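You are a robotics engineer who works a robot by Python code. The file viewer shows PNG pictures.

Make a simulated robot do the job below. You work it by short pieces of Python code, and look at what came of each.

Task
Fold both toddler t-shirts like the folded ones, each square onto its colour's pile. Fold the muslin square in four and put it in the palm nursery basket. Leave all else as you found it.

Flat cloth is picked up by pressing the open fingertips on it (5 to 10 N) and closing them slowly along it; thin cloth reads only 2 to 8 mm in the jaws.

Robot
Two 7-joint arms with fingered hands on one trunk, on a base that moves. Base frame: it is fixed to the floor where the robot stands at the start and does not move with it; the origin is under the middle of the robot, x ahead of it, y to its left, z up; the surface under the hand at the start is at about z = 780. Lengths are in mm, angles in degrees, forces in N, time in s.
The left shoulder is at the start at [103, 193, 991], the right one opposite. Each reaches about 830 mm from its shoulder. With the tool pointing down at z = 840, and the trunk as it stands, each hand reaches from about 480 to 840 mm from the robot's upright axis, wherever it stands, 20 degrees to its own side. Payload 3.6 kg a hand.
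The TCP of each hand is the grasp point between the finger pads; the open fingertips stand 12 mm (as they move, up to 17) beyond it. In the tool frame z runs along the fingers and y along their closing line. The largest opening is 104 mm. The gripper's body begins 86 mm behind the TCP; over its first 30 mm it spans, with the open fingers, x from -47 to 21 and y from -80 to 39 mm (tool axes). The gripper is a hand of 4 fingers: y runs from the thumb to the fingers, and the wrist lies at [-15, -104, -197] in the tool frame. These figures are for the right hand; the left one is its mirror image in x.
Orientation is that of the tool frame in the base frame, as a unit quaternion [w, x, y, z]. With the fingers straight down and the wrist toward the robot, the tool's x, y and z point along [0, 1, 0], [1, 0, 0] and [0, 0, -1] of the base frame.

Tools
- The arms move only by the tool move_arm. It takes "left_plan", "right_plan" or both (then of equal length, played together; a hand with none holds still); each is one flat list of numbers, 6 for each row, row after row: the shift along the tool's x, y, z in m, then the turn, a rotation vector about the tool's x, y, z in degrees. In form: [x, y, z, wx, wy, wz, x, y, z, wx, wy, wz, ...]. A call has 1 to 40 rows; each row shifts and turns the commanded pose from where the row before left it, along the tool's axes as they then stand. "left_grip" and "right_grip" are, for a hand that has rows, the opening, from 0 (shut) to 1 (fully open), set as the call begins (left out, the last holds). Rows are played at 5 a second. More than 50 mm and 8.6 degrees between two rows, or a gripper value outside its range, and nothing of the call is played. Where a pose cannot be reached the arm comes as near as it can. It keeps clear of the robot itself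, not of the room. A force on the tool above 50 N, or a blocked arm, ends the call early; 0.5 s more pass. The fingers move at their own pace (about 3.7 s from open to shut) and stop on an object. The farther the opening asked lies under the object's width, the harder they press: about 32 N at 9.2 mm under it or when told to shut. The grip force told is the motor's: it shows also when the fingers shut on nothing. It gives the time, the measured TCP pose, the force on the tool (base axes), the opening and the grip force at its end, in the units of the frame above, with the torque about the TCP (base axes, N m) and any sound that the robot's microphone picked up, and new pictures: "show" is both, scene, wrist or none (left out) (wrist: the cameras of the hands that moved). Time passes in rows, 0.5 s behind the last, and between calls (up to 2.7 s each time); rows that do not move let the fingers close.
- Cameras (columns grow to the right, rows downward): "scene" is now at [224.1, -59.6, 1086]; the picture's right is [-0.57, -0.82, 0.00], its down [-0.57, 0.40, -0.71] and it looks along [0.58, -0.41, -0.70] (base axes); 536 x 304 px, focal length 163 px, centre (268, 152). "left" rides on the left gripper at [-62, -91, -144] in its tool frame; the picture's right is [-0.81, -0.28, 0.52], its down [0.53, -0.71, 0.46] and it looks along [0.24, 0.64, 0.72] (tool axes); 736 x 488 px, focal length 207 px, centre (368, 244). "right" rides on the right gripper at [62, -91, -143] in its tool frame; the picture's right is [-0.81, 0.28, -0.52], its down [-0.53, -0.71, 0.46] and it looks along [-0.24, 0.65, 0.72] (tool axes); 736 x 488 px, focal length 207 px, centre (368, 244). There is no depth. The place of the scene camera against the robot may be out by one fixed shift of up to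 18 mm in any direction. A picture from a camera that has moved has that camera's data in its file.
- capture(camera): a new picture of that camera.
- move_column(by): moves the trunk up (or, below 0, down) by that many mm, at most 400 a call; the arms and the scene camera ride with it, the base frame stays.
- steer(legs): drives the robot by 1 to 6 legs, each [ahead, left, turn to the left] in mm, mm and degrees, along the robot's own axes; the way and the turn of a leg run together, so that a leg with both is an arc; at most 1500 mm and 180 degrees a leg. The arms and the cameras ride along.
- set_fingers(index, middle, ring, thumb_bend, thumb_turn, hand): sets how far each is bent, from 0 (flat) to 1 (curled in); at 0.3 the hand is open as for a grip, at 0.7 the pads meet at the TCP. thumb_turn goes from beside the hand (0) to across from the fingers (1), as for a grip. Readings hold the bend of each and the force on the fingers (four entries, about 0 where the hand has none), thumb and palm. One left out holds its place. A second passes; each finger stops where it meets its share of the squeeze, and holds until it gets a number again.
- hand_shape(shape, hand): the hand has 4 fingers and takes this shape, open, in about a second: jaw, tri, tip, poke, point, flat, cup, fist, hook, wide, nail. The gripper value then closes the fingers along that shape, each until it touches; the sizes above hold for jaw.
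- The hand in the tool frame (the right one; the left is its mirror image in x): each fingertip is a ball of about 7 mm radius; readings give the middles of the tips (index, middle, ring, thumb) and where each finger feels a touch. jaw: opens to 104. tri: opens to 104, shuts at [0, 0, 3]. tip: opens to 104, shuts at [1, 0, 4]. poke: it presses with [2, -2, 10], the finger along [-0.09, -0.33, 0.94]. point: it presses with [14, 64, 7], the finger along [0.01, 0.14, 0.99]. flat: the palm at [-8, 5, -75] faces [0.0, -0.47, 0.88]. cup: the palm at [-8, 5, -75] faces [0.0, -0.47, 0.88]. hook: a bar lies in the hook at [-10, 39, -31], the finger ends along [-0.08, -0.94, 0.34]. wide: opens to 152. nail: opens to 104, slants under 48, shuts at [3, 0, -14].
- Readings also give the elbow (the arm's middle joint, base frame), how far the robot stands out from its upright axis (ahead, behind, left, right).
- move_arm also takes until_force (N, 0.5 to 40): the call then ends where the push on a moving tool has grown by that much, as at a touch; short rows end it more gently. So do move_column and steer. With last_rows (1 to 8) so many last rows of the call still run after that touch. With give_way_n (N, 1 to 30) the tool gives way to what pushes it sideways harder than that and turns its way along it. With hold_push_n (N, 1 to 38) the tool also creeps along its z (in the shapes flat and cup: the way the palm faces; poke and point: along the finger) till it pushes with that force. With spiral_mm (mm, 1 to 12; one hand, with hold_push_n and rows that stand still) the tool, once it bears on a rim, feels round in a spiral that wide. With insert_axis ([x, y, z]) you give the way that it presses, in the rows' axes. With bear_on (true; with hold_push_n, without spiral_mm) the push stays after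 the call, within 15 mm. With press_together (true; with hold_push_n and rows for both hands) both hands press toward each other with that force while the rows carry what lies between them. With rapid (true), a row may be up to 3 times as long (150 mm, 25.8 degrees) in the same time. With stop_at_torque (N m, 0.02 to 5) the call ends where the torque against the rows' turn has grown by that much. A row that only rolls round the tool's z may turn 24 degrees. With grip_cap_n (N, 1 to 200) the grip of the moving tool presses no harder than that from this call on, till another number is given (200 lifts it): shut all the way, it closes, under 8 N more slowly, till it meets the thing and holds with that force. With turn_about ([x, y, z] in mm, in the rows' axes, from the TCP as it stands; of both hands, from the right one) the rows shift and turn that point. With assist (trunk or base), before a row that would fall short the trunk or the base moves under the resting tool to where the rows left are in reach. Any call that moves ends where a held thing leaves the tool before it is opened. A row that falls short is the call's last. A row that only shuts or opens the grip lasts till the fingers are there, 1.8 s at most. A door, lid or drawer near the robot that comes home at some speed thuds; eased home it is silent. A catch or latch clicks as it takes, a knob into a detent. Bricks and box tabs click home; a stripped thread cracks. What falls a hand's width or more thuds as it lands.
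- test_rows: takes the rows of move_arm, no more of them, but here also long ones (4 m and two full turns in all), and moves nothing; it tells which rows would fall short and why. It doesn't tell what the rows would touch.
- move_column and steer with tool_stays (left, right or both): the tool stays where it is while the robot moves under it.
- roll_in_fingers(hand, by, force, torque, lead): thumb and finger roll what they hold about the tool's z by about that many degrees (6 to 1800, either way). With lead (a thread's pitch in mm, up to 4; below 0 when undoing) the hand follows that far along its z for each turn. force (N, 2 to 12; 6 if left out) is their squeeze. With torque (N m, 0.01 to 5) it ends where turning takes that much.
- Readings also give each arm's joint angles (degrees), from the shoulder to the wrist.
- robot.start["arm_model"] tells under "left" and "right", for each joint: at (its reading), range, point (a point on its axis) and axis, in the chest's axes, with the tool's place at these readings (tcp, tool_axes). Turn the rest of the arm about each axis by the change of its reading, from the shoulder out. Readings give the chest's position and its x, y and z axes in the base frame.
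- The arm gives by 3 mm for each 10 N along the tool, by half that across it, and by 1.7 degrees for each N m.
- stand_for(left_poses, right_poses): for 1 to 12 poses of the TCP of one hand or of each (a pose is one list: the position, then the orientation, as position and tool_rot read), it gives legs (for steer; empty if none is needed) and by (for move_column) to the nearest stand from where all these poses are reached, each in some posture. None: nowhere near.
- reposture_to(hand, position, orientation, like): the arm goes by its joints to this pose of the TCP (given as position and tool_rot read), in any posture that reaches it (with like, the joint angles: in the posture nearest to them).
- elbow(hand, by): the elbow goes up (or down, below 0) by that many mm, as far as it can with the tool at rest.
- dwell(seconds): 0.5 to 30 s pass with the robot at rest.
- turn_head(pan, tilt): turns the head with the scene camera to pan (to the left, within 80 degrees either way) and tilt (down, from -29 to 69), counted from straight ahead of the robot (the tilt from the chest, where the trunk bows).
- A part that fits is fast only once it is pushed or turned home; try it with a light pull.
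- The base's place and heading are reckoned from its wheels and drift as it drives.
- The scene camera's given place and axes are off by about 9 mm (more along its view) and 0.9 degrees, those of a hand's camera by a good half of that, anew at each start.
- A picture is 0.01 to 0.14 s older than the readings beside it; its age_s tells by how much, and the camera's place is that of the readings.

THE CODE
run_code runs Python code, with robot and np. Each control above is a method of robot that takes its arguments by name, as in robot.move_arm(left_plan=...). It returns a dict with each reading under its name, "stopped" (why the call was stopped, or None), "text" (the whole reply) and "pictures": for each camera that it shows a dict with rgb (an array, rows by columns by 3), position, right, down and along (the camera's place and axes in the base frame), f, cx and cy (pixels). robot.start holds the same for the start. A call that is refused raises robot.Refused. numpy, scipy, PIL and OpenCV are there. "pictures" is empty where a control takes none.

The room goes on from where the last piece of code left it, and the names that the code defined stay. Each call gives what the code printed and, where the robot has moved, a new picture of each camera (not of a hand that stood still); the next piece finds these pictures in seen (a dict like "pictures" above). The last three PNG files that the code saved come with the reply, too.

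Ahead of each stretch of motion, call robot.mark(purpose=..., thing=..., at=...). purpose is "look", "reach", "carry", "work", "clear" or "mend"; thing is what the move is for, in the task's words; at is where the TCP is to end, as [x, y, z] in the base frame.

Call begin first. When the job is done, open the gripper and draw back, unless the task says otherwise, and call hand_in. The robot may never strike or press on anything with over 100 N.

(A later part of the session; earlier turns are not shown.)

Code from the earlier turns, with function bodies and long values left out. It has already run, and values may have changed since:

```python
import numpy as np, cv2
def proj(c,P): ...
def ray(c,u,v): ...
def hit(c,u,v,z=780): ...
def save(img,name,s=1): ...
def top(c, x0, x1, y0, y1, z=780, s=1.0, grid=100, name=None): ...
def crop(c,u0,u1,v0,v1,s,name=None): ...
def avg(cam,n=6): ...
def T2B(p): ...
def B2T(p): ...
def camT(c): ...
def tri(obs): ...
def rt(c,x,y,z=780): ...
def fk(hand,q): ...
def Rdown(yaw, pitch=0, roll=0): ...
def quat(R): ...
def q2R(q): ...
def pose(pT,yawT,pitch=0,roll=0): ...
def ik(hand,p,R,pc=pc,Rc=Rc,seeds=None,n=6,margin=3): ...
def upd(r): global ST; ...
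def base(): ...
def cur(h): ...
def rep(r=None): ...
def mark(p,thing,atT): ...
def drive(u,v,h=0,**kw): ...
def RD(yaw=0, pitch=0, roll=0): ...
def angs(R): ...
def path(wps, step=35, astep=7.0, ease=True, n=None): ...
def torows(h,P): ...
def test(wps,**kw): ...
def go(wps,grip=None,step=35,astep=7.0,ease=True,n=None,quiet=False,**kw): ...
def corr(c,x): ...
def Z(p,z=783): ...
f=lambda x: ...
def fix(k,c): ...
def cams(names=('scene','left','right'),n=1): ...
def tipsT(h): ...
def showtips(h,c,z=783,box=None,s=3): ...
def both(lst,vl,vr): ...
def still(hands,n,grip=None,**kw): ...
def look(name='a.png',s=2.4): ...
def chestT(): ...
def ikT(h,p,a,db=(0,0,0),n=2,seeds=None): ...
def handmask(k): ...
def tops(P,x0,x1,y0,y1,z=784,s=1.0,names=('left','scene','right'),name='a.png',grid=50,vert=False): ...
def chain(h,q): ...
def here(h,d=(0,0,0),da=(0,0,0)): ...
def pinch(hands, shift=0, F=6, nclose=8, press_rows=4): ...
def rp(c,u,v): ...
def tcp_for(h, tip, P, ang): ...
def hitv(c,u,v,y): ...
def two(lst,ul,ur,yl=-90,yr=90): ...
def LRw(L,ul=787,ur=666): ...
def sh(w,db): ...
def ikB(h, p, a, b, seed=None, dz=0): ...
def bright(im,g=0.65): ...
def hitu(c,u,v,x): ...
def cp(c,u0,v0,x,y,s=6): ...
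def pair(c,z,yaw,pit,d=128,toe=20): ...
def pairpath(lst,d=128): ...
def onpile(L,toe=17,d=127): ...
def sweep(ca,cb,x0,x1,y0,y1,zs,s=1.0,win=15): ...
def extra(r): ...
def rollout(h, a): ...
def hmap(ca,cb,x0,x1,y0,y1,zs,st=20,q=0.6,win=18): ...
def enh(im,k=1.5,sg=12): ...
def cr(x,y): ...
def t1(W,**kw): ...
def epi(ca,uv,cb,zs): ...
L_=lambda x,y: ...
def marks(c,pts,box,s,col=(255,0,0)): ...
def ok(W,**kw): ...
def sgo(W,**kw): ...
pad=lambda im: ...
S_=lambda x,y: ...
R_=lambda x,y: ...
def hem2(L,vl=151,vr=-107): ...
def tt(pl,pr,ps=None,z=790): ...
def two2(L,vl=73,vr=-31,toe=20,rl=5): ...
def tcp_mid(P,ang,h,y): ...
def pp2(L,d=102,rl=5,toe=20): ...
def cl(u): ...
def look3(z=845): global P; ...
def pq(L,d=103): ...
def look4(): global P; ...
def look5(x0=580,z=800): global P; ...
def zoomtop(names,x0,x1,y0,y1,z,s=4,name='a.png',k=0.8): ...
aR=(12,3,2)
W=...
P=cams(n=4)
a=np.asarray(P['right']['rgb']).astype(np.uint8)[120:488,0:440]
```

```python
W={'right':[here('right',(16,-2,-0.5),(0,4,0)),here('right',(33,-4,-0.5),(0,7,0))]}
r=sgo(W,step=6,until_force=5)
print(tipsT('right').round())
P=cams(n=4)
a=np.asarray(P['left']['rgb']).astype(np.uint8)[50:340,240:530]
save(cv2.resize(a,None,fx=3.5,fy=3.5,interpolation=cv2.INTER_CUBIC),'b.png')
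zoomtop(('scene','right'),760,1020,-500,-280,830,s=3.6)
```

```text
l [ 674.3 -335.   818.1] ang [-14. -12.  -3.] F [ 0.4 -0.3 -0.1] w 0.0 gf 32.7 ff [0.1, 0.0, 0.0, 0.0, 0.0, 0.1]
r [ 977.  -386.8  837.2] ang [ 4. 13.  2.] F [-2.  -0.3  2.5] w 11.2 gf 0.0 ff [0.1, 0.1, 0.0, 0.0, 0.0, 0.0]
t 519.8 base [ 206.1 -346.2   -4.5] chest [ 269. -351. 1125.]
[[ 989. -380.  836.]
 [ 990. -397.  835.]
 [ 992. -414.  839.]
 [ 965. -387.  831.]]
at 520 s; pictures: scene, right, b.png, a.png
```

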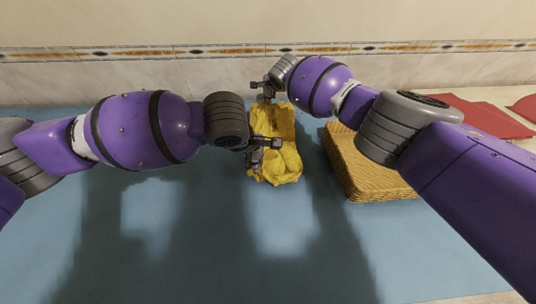

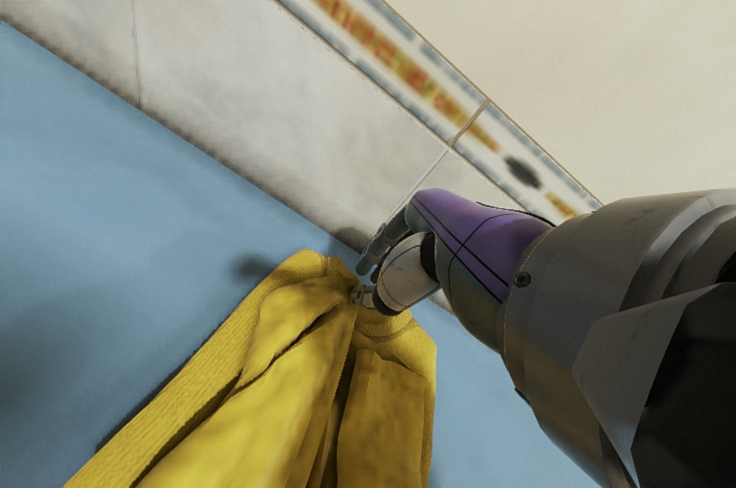

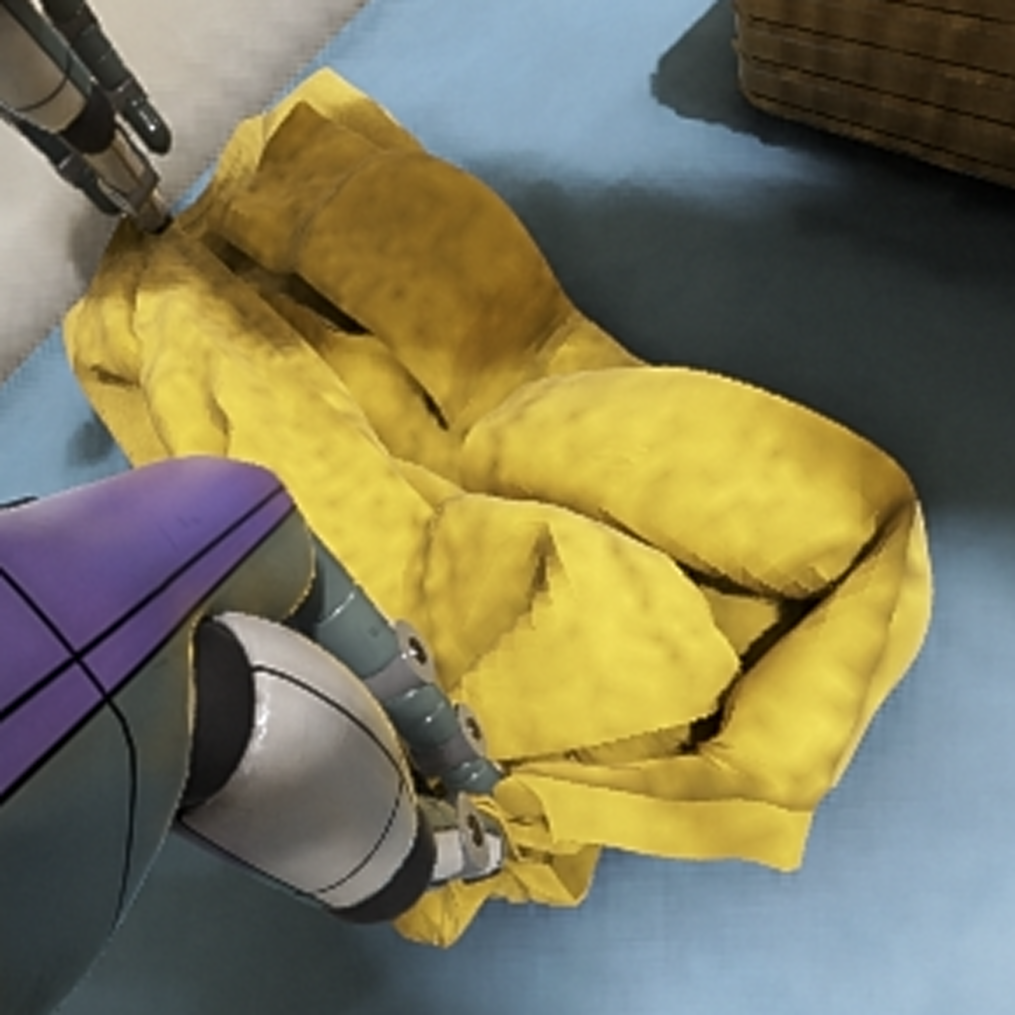

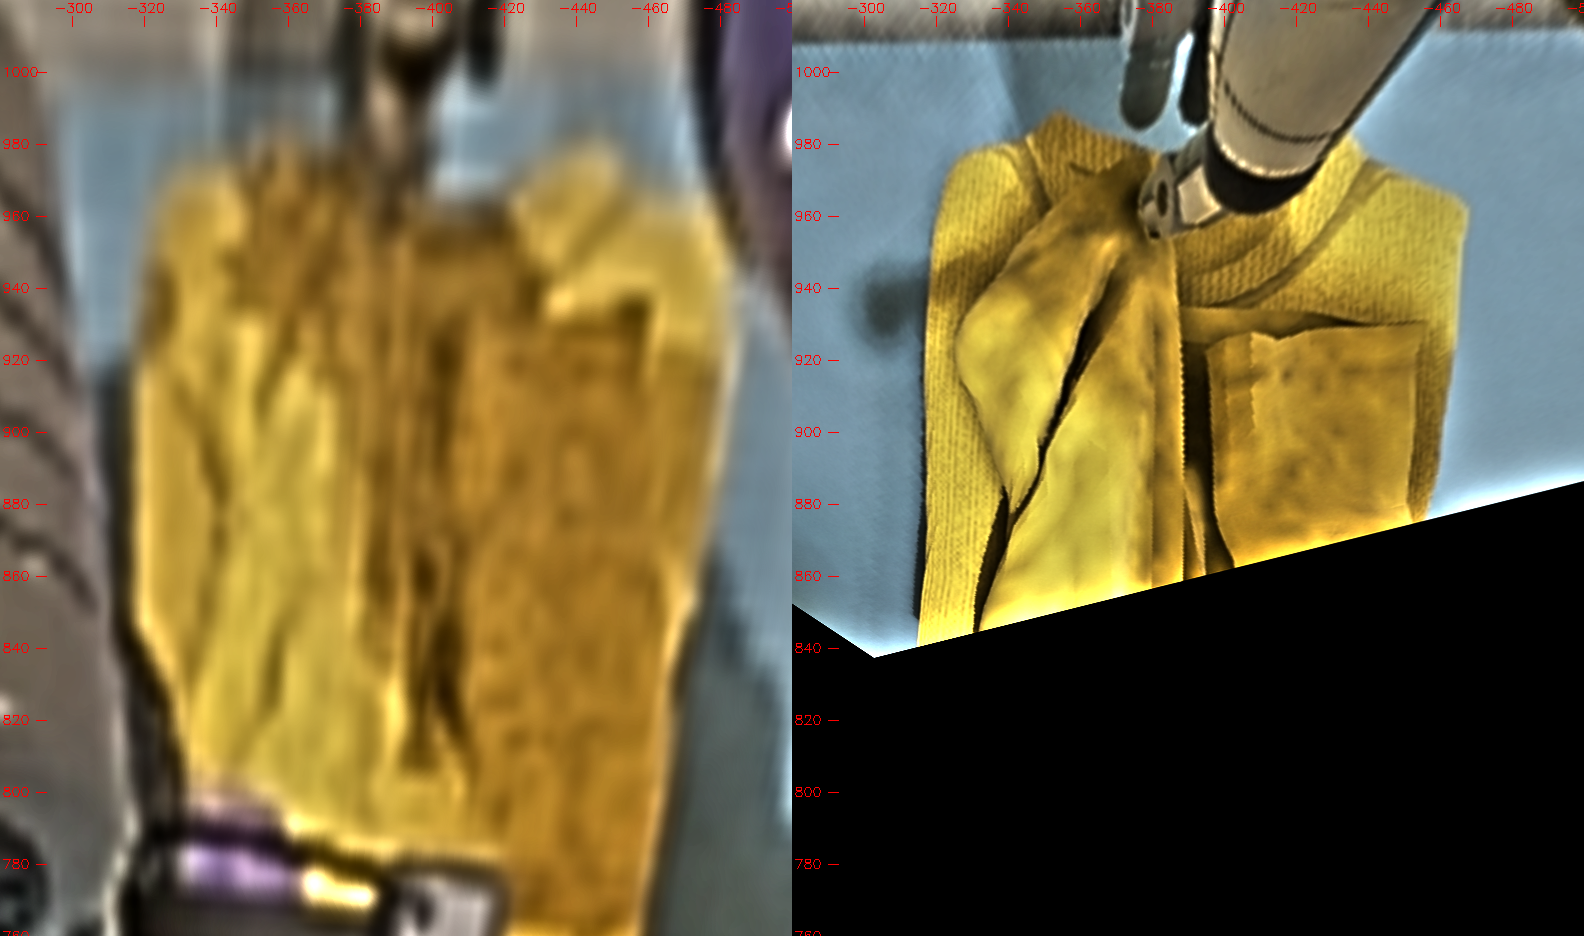

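```python
aR=(4,2,0)
r=sgo({'right':[here('right',(-3,0,28)),[930,-355,872,4,6,0],[897,-340,868,*aR],[895,-339,850,*aR]]},step=16,quiet=True)
r=go({'right':[here('right',(0,0,-22))]},step=3,until_force=2.5,ease=False)
r=sgo({'right':[here('right',(42,3,0))]},step=7,until_force=5)
print(tipsT('right').round())
P=cams(n=4)
zoomtop(('scene','right'),760,1020,-500,-280,830,s=3.6)
```

```text
STOPPED: stopped in row 6 (right hand): the force on the tool changed by as much as was asked; the commanded pose now lies on the row's line, as far along as the tool got
l [ 674.4 -334.9  818. ] ang [-14. -12.  -3.] F [ 0.2 -0.2  0. ] w 0.0 gf 31.7 ff [0.1, 0.0, 0.1, 0.0, 0.0, 0.0]
r [ 895.3 -338.4  837.9] ang [4. 2. 0.] F [-0.1  0.1  2.5] w 8.7 gf 0.1 ff [0.0, 0.0, 0.0, 0.0, 0.0, 0.0]
t 524.1 base [ 206.2 -346.2   -4.5] chest [ 269. -351. 1126.]
l [ 674.5 -335.1  818. ] ang [-14. -12.  -3.] F [ 0.1 -0.2  0. ] w 0.0 gf 31.9 ff [0.0, 0.0, 0.0, 0.0, 0.0, 0.0]
r [ 937.9 -336.3  837.9] ang [4. 2. 0.] F [-0.  -0.3  0.7] w 8.2 gf 0.5 ff [0.0, 0.0, 0.1, 0.1, 0.0, 0.0]
t 526.6 base [ 206.1 -346.3   -4.5] chest [ 269. -351. 1126.]
[[ 946. -329.  835.]
 [ 948. -347.  833.]
 [ 946. -364.  837.]
 [ 928. -337.  835.]]
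at 527 s; pictures: scene, right, a.png
```

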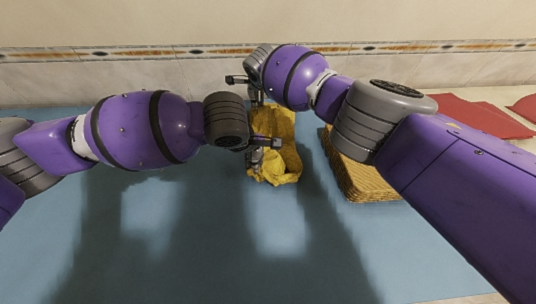

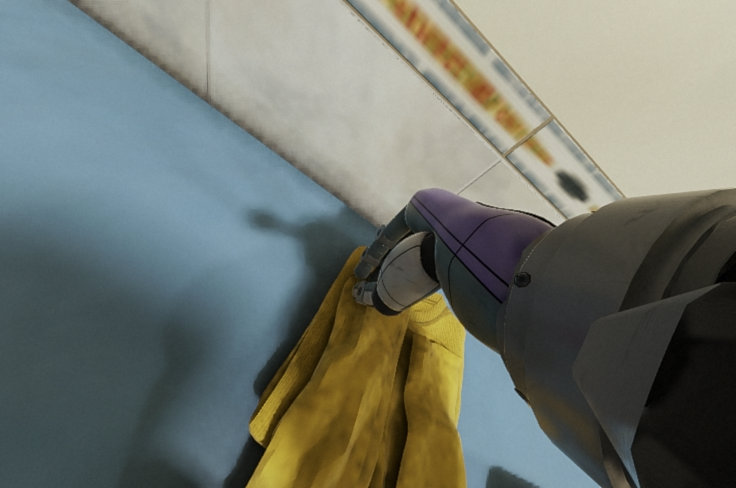

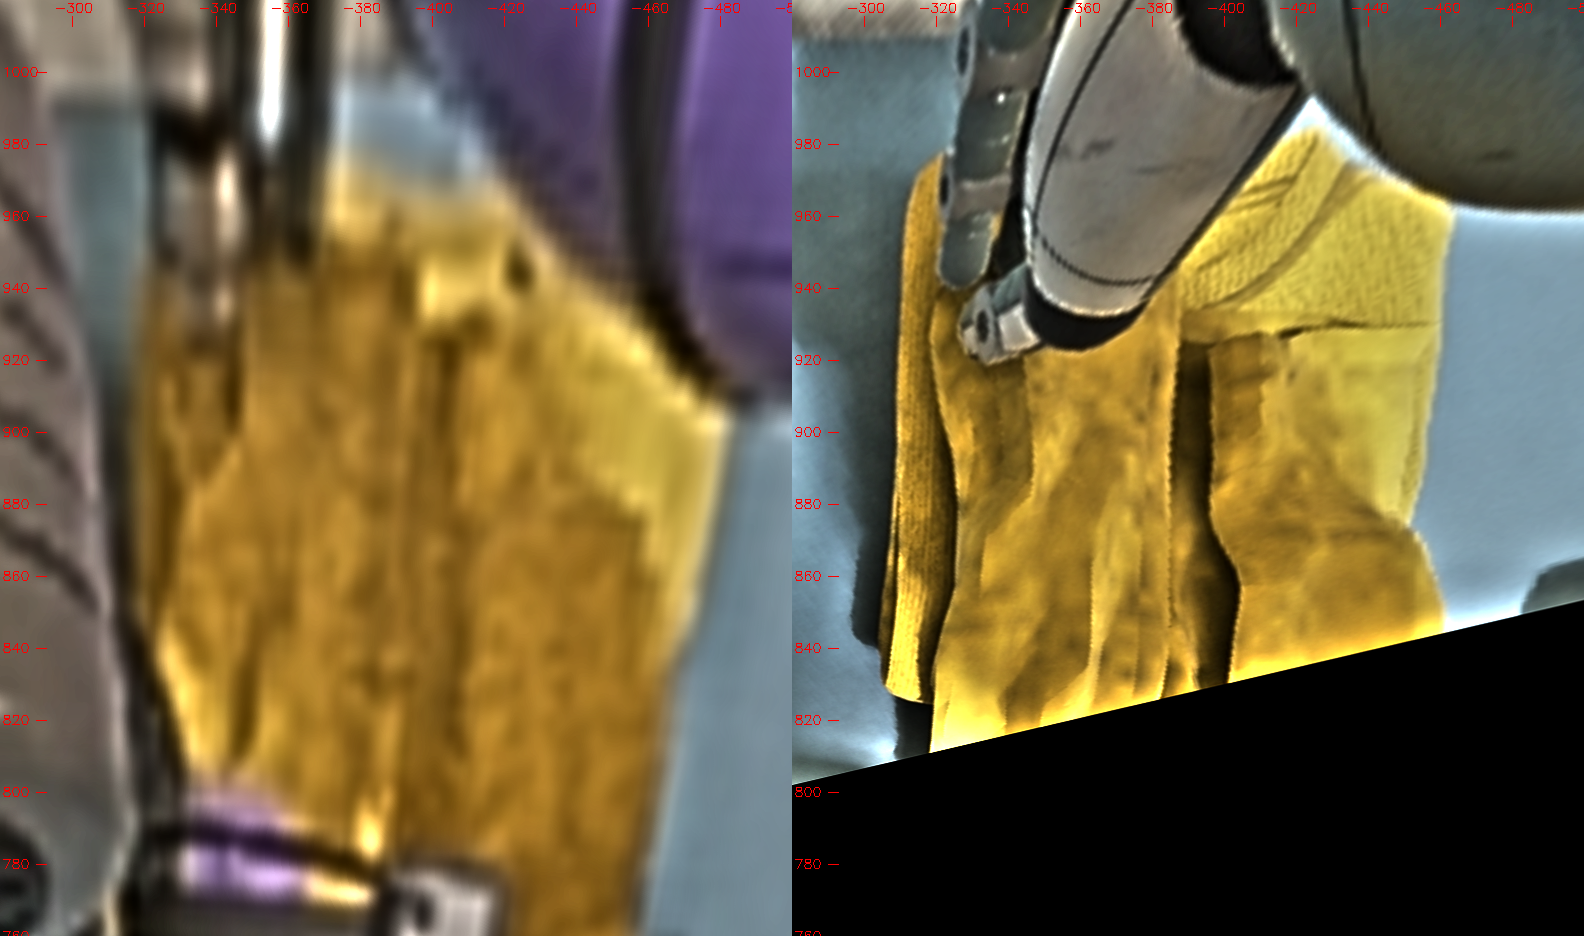

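```python
aR=(4,2,3)
r=sgo({'right':[here('right',(0,0,28)),[915,-390,885,4,2,2],[897,-432,880,*aR]]},step=18,quiet=True,grip=0.12)
P=cams(n=4)
zoomtop(('scene','right'),760,1020,-500,-280,835,s=3.6)
a=np.asarray(P['right']['rgb']).astype(np.uint8)[150:488,40:400]
save(cv2.resize(a,None,fx=3,fy=3,interpolation=cv2.INTER_CUBIC),'b.png')
```

```text
at 529 s; pictures: scene, right, a.png, b.png
```

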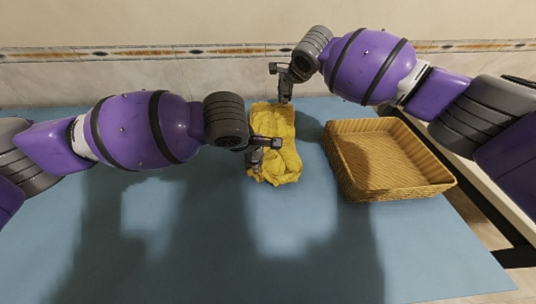

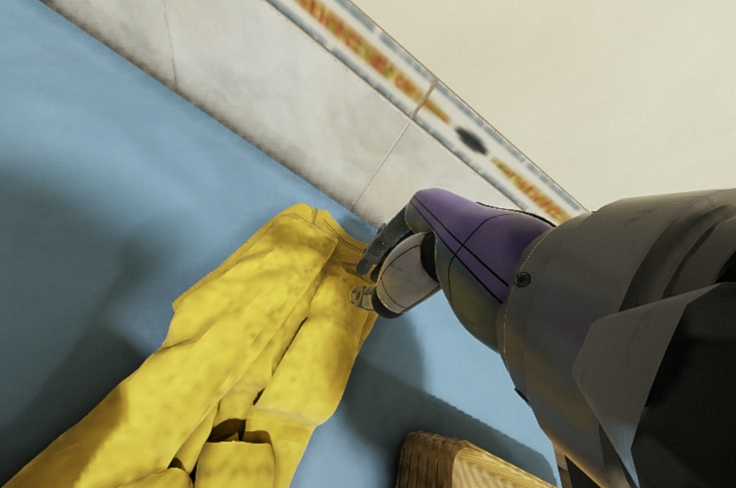

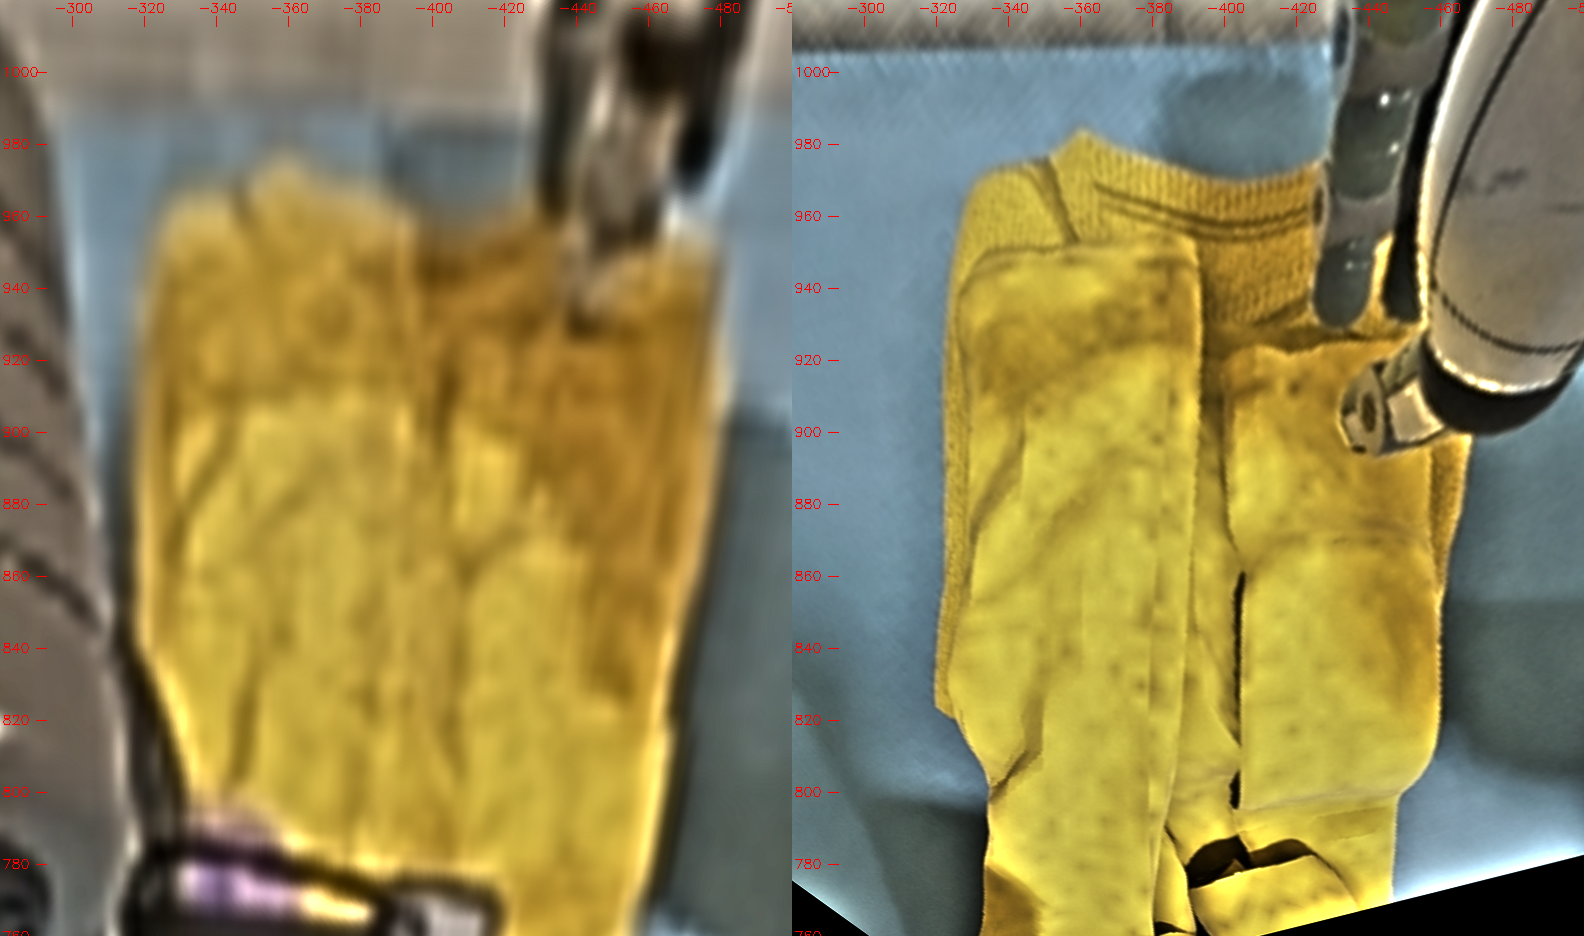

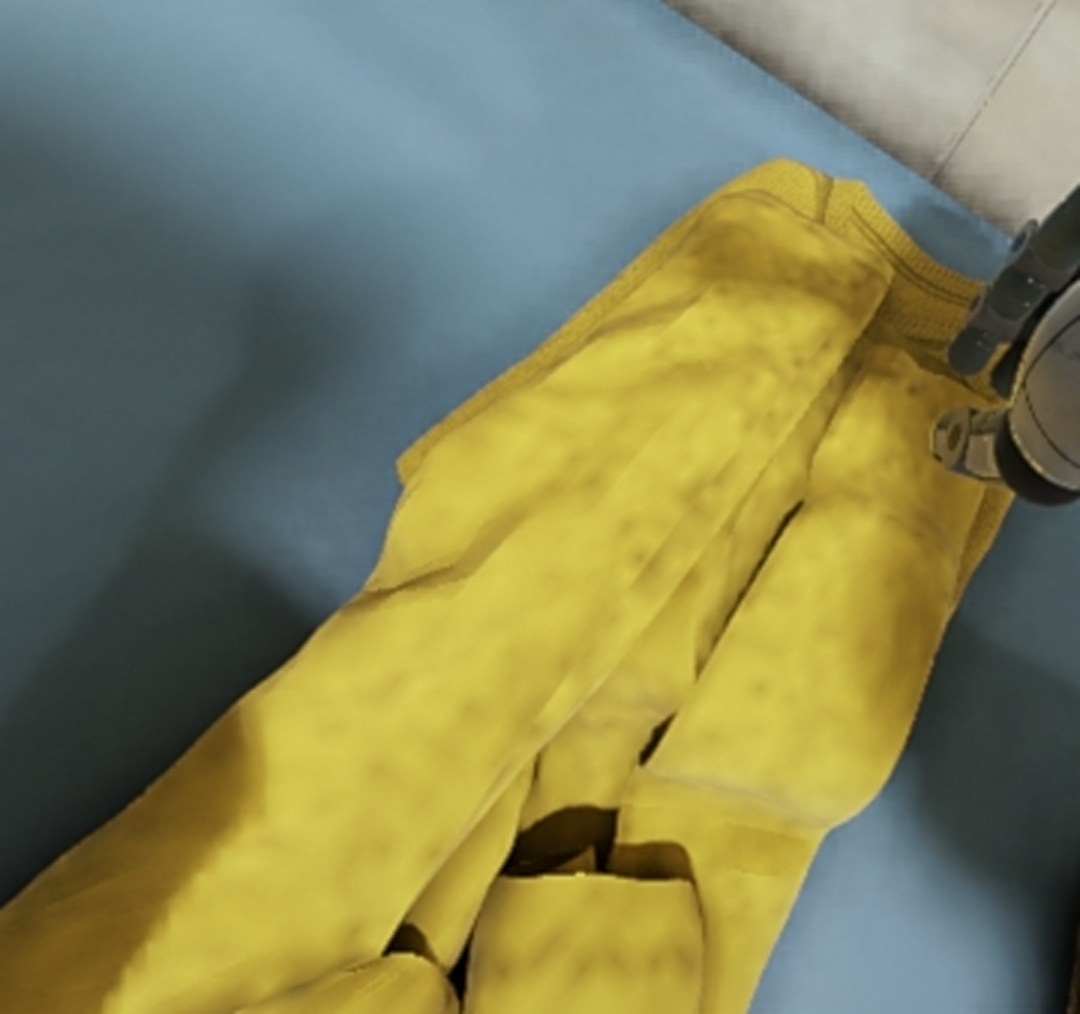

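```python
r=sgo({'right':[[890,-436,850,*aR]]},step=16,quiet=True)
r=go({'right':[here('right',(0,0,-22))]},step=3,until_force=2.5,ease=False,quiet=True)
r=sgo({'right':[here('right',(42,-9,-1.5))]},step=7,until_force=5)
r=sgo({'right':[here('right',(-2,0,28)),[880,-440,890,8,0,4],[800,-445,900,12,-2,5]]},step=20,quiet=True,grip=0.25)
P=cams(n=4)
zoomtop(('scene','right'),600,1020,-500,-280,820,s=2.6)
a=np.asarray(P['right']['rgb']).astype(np.uint8)[150:488,100:440]
save(cv2.resize(a,None,fx=3,fy=3,interpolation=cv2.INTER_CUBIC),'b.png')
```

```text
STOPPED stopped in row 8 (right hand): the force on the tool changed by as much as was asked; the commanded pose now lies on the row's line, as far along as the tool got
l [ 674.1 -335.   818.3] ang [-14. -12.  -3.] F [ 0.3 -0.4  0. ] w 0.0 gf 32.0 ff [0.1, 0.0, 0.1, 0.0, 0.0, 0.0]
r [ 931.7 -443.7  836.3] ang [4. 2. 3.] F [-2.8 -0.3  5.2] w 11.8 gf 0.0 ff [0.0, 0.1, 0.0, 0.1, 0.1, 0.0]
t 534.8 base [ 206.1 -346.3   -4.5] chest [ 269. -351. 1126.]
at 538 s; pictures: scene, right, a.png, b.png
```

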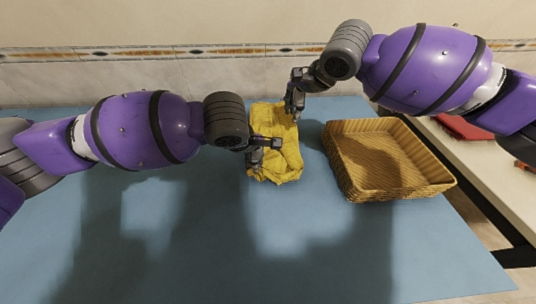

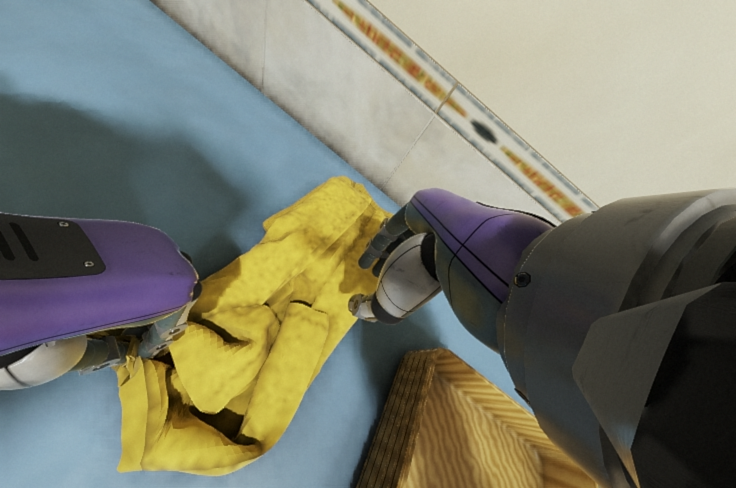

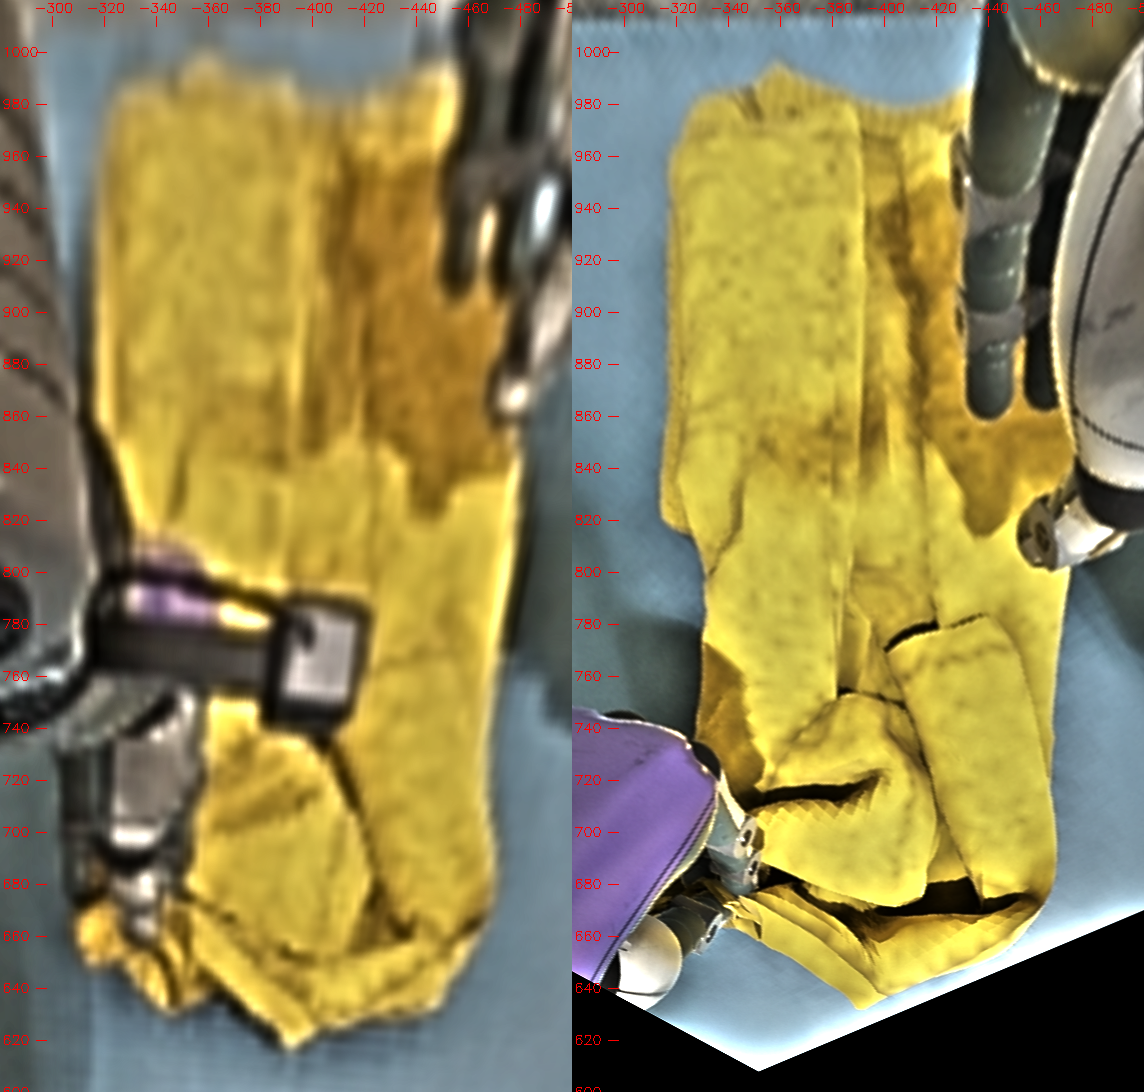

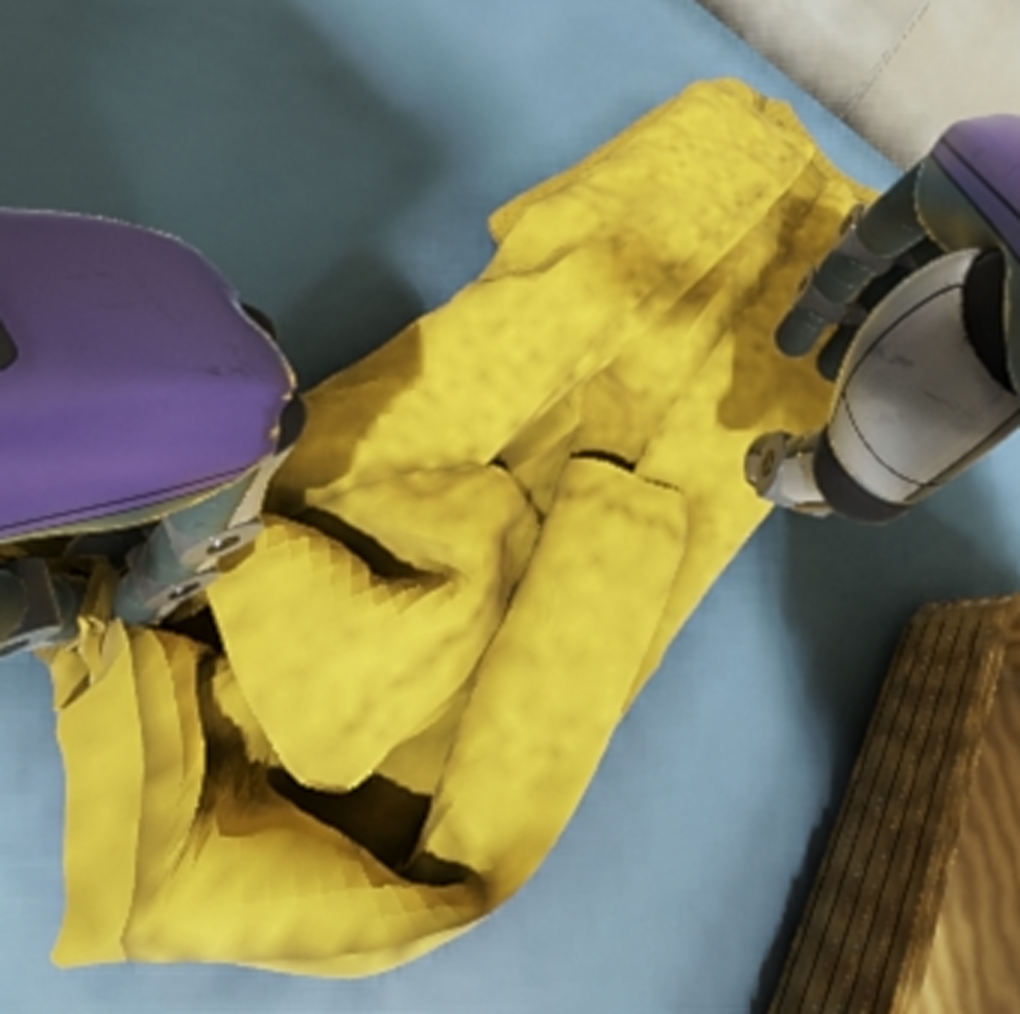

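```python
mark('reach','yellow t-shirt',[645,-434,860])
r=sgo({'left':[[658,-332,820,-17,-10,-4],[640,-329,820,-20,-8,-5]],'right':[[715,-442,895,20,-2,5],[643,-436,862,26,-2,5]]},step=22)
P=cams(n=6)
zoomtop(('left','right'),590,760,-500,-290,805,s=4)
hmap(P['left'],P['right'],610,700,-480,-360,np.arange(778,850,1.5),st=10,win=12,q=0.5)
a=np.asarray(P['left']['rgb']).astype(np.uint8)[130:340,330:560]
b=np.asarray(P['right']['rgb']).astype(np.uint8)[170:380,200:430]
save(np.hstack([cv2.resize(x,None,fx=3.6,fy=3.6,interpolation=cv2.INTER_CUBIC) for x in (a,b)]),'b.png')
print(tipsT('right').round())
```

```text
l [ 639.7 -328.8  820.2] ang [-20.  -8.  -5.] F [ 1.2 -0.8  0.1] w 0.0 gf 31.9 ff [0.0, 0.0, 0.0, 0.0, 0.0, 0.0]
r [ 642.7 -435.8  863. ] ang [26. -2.  5.] F [ 0.2 -0.3  0. ] w 27.0 gf 0.0 ff [0.1, 0.0, 0.0, 0.1, 0.0, 0.1]
t 540.0 base [ 206.1 -346.2   -4.5] chest [ 269. -351. 1126.]
     -370 -380 -390 -400 -410 -420 -430 -440 -450 -460 -470
 690  811  817  830  778  787    .    .    .  836  823  841
 680  812  821  824  824    .  809  808  814  841    .  796
 670  823  827  827  824  812  811  808  818    .    .  802
 660  827  823  821  817  812  811  806  821    .  815  806
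 650  827  821  817  812  811    .  811    .    .    .  848
 640  823  821  817  812  818    .  818    .    .  823    .
 630  827  826  823  823  824  821  824    .    .  820  812
 620  830  827  826  829  827  827  827  823  820  818  820
[[ 658. -421.  859.]
 [ 665. -437.  857.]
 [ 672. -452.  859.]
 [ 624. -445.  861.]]
at 540 s; pictures: scene, right, left, a.png, b.png
```

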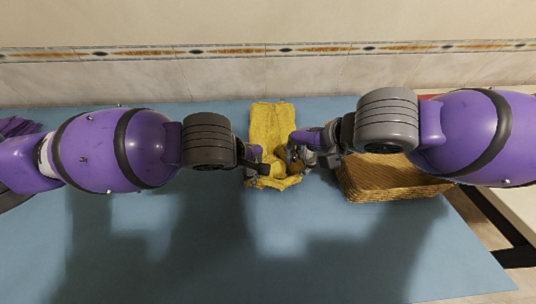

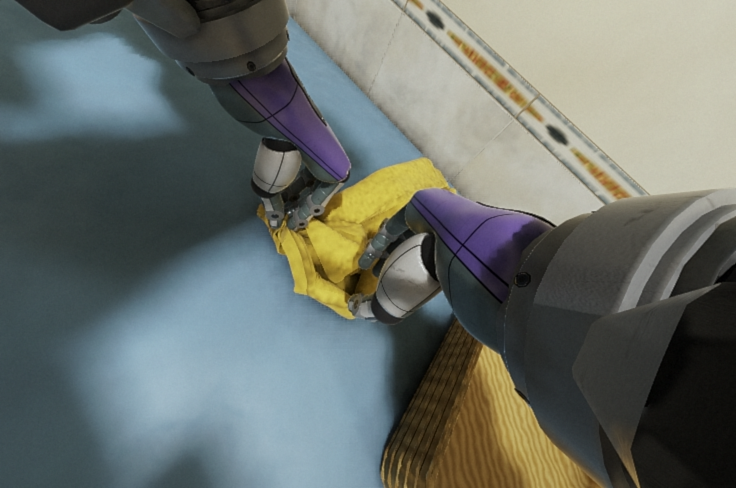

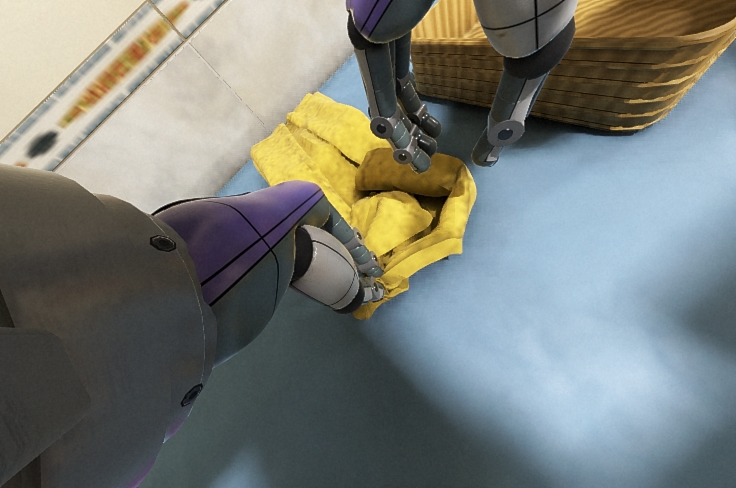

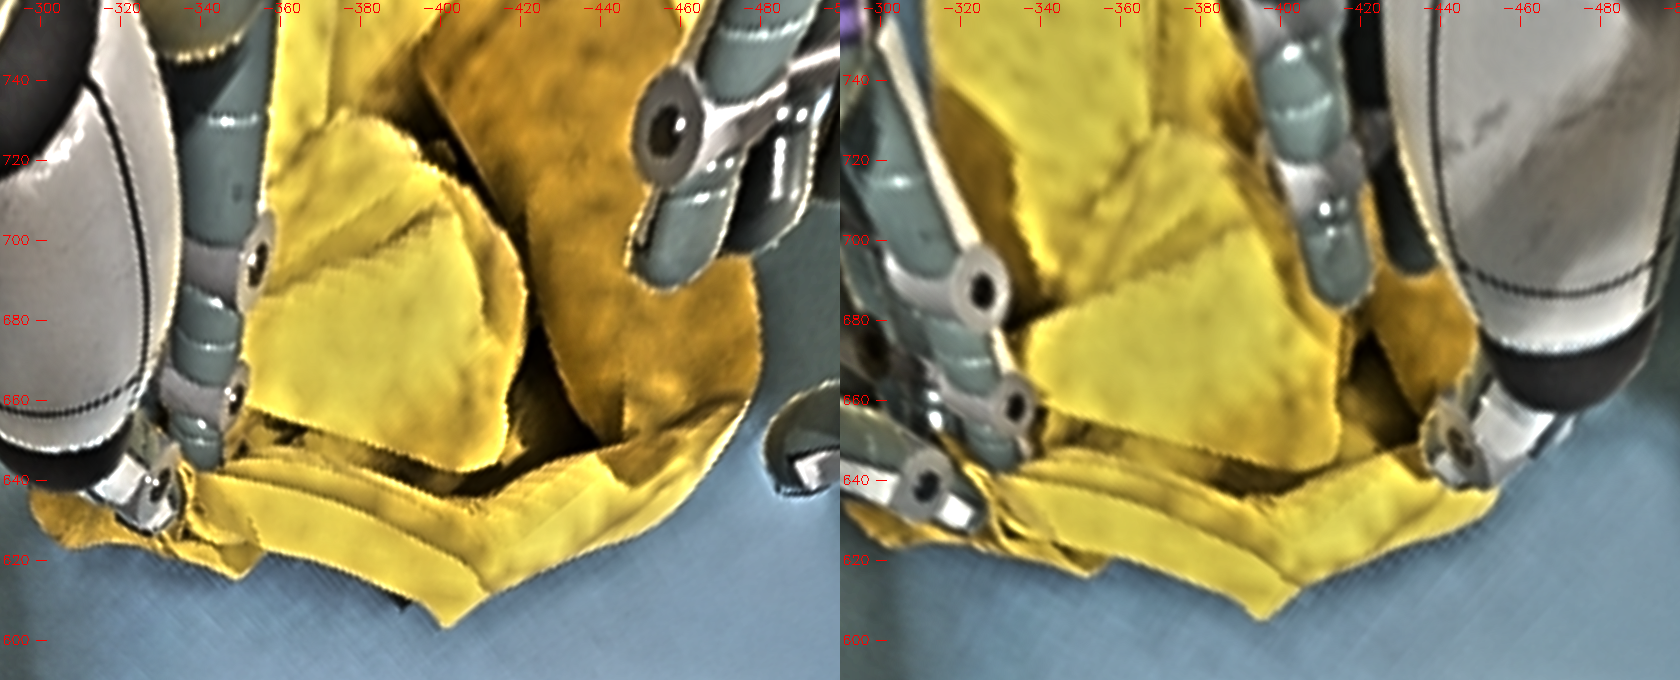

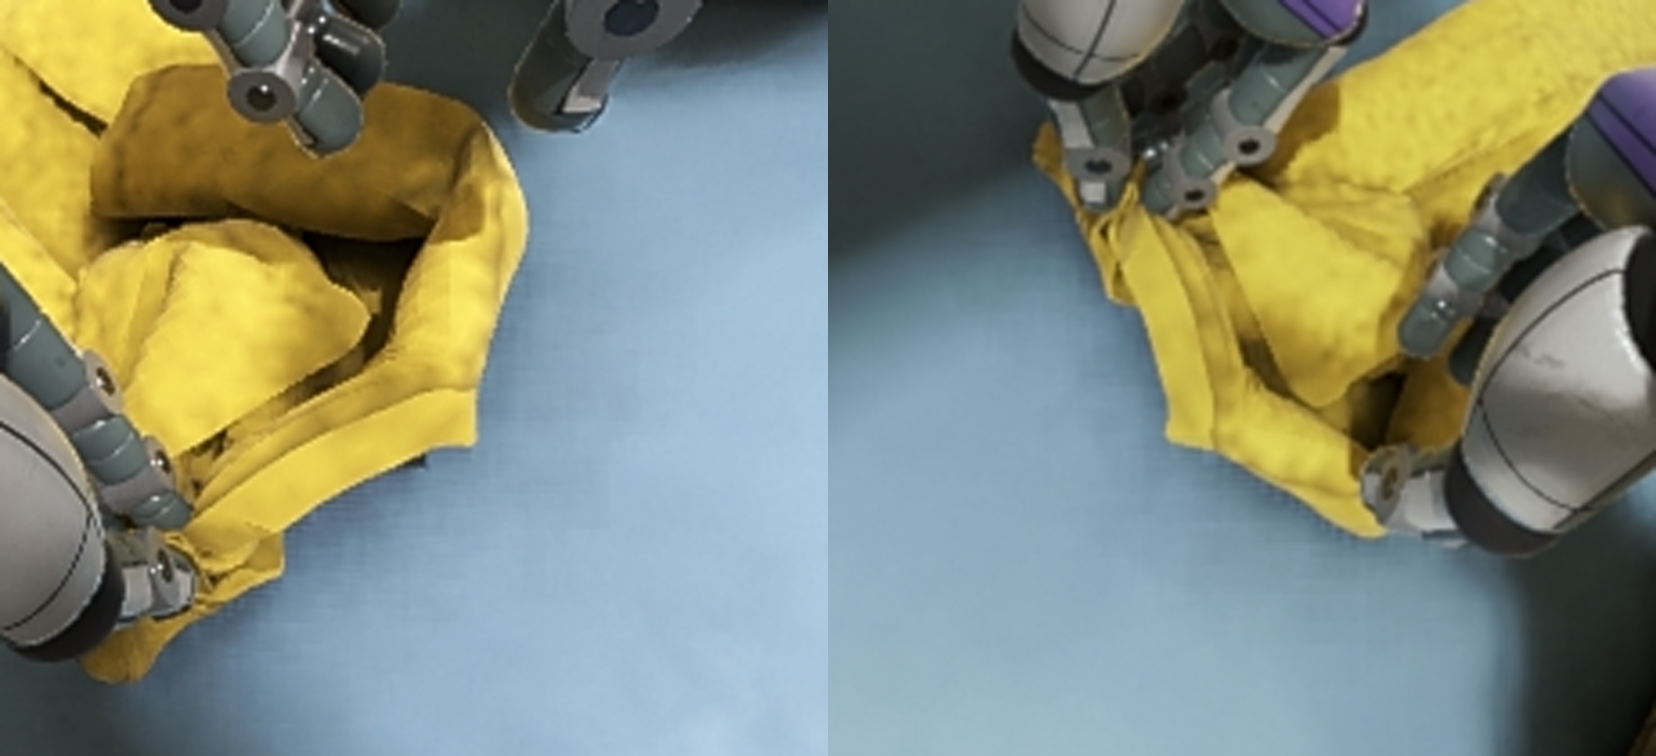

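```python
r=sgo({'right':[[628,-433,835,24,-2,5],[627,-432,812,24,-2,5]]},step=12,quiet=True)
r=go({'right':[here('right',(0,0,-20))]},step=3,until_force=1.5,ease=False)
r=pinch(['right'],shift=0,F=5,press_rows=3)
mark('work','yellow t-shirt',[655,-380,850])
r=sgo({'left':[[652,-331,850,-20,-8,-5]],'right':[[642,-436,848,22,-6,5]]},step=12)
P=cams(n=4)
a=np.asarray(P['left']['rgb']).astype(np.uint8)[120:350,300:530]
b=np.asarray(P['right']['rgb']).astype(np.uint8)[120:350,210:440]
save(np.hstack([cv2.resize(x,None,fx=3.6,fy=3.6,interpolation=cv2.INTER_CUBIC) for x in (a,b)]),'b.png')
crop(P['scene'],225,325,90,200,9,'a.png');
```

```text
STOPPED: stopped in row 7 (right hand): the force on the tool changed by as much as was asked; the commanded pose now lies on the row's line, as far along as the tool got
l [ 639.5 -328.8  820.2] ang [-20.  -8.  -5.] F [ 0.8 -0.6 -0.1] w 0.0 gf 31.7 ff [0.0, 0.0, 0.0, 0.1, 0.1, 0.1]
r [ 628.  -432.4  795.2] ang [24. -2.  5.] F [ 0.2 -0.1  1.4] w 27.0 gf 0.1 ff [0.0, 0.1, 0.1, 0.0, 0.1, 0.0]
t 544.0 base [ 206.1 -346.3   -4.5] chest [ 269. -351. 1126.]
pressed [([627.6, -432.2, 795.2], 3.8)]
l [ 639.4 -328.8  820.3] ang [-20.  -8.  -5.] F [ 0.5 -0.7 -0.3] w 0.0 gf 32.0 ff [0.0, 0.0, 0.0, 0.0, 0.1, 0.0]
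r [ 627.7 -432.   793.7] ang [24. -2.  5.] F [ 0.2 -0.5  5.5] w 0.0 gf 31.5 ff [0.0, 0.0, 0.1, 0.0, 0.0, 0.1]
t 547.5 base [ 206.1 -346.3   -4.5] chest [ 269. -351. 1126.]
l [ 652.4 -331.4  849.7] ang [-20.  -8.  -5.] F [ 0.3 -0.3 -0.1] w 0.0 gf 31.8 ff [0.1, 0.1, 0.1, 0.0, 0.0, 0.1]
r [ 641.5 -436.4  845.5] ang [21. -6.  5.] F [ 0.4 -0.2 -0.3] w 0.0 gf 32.3 ff [0.0, 0.1, 0.1, 0.1, 0.0, 0.0]
t 549.8 base [ 206.1 -346.3   -4.5] chest [ 269. -351. 1126.]
at 553 s; pictures: scene, right, left, b.png, a.png
```

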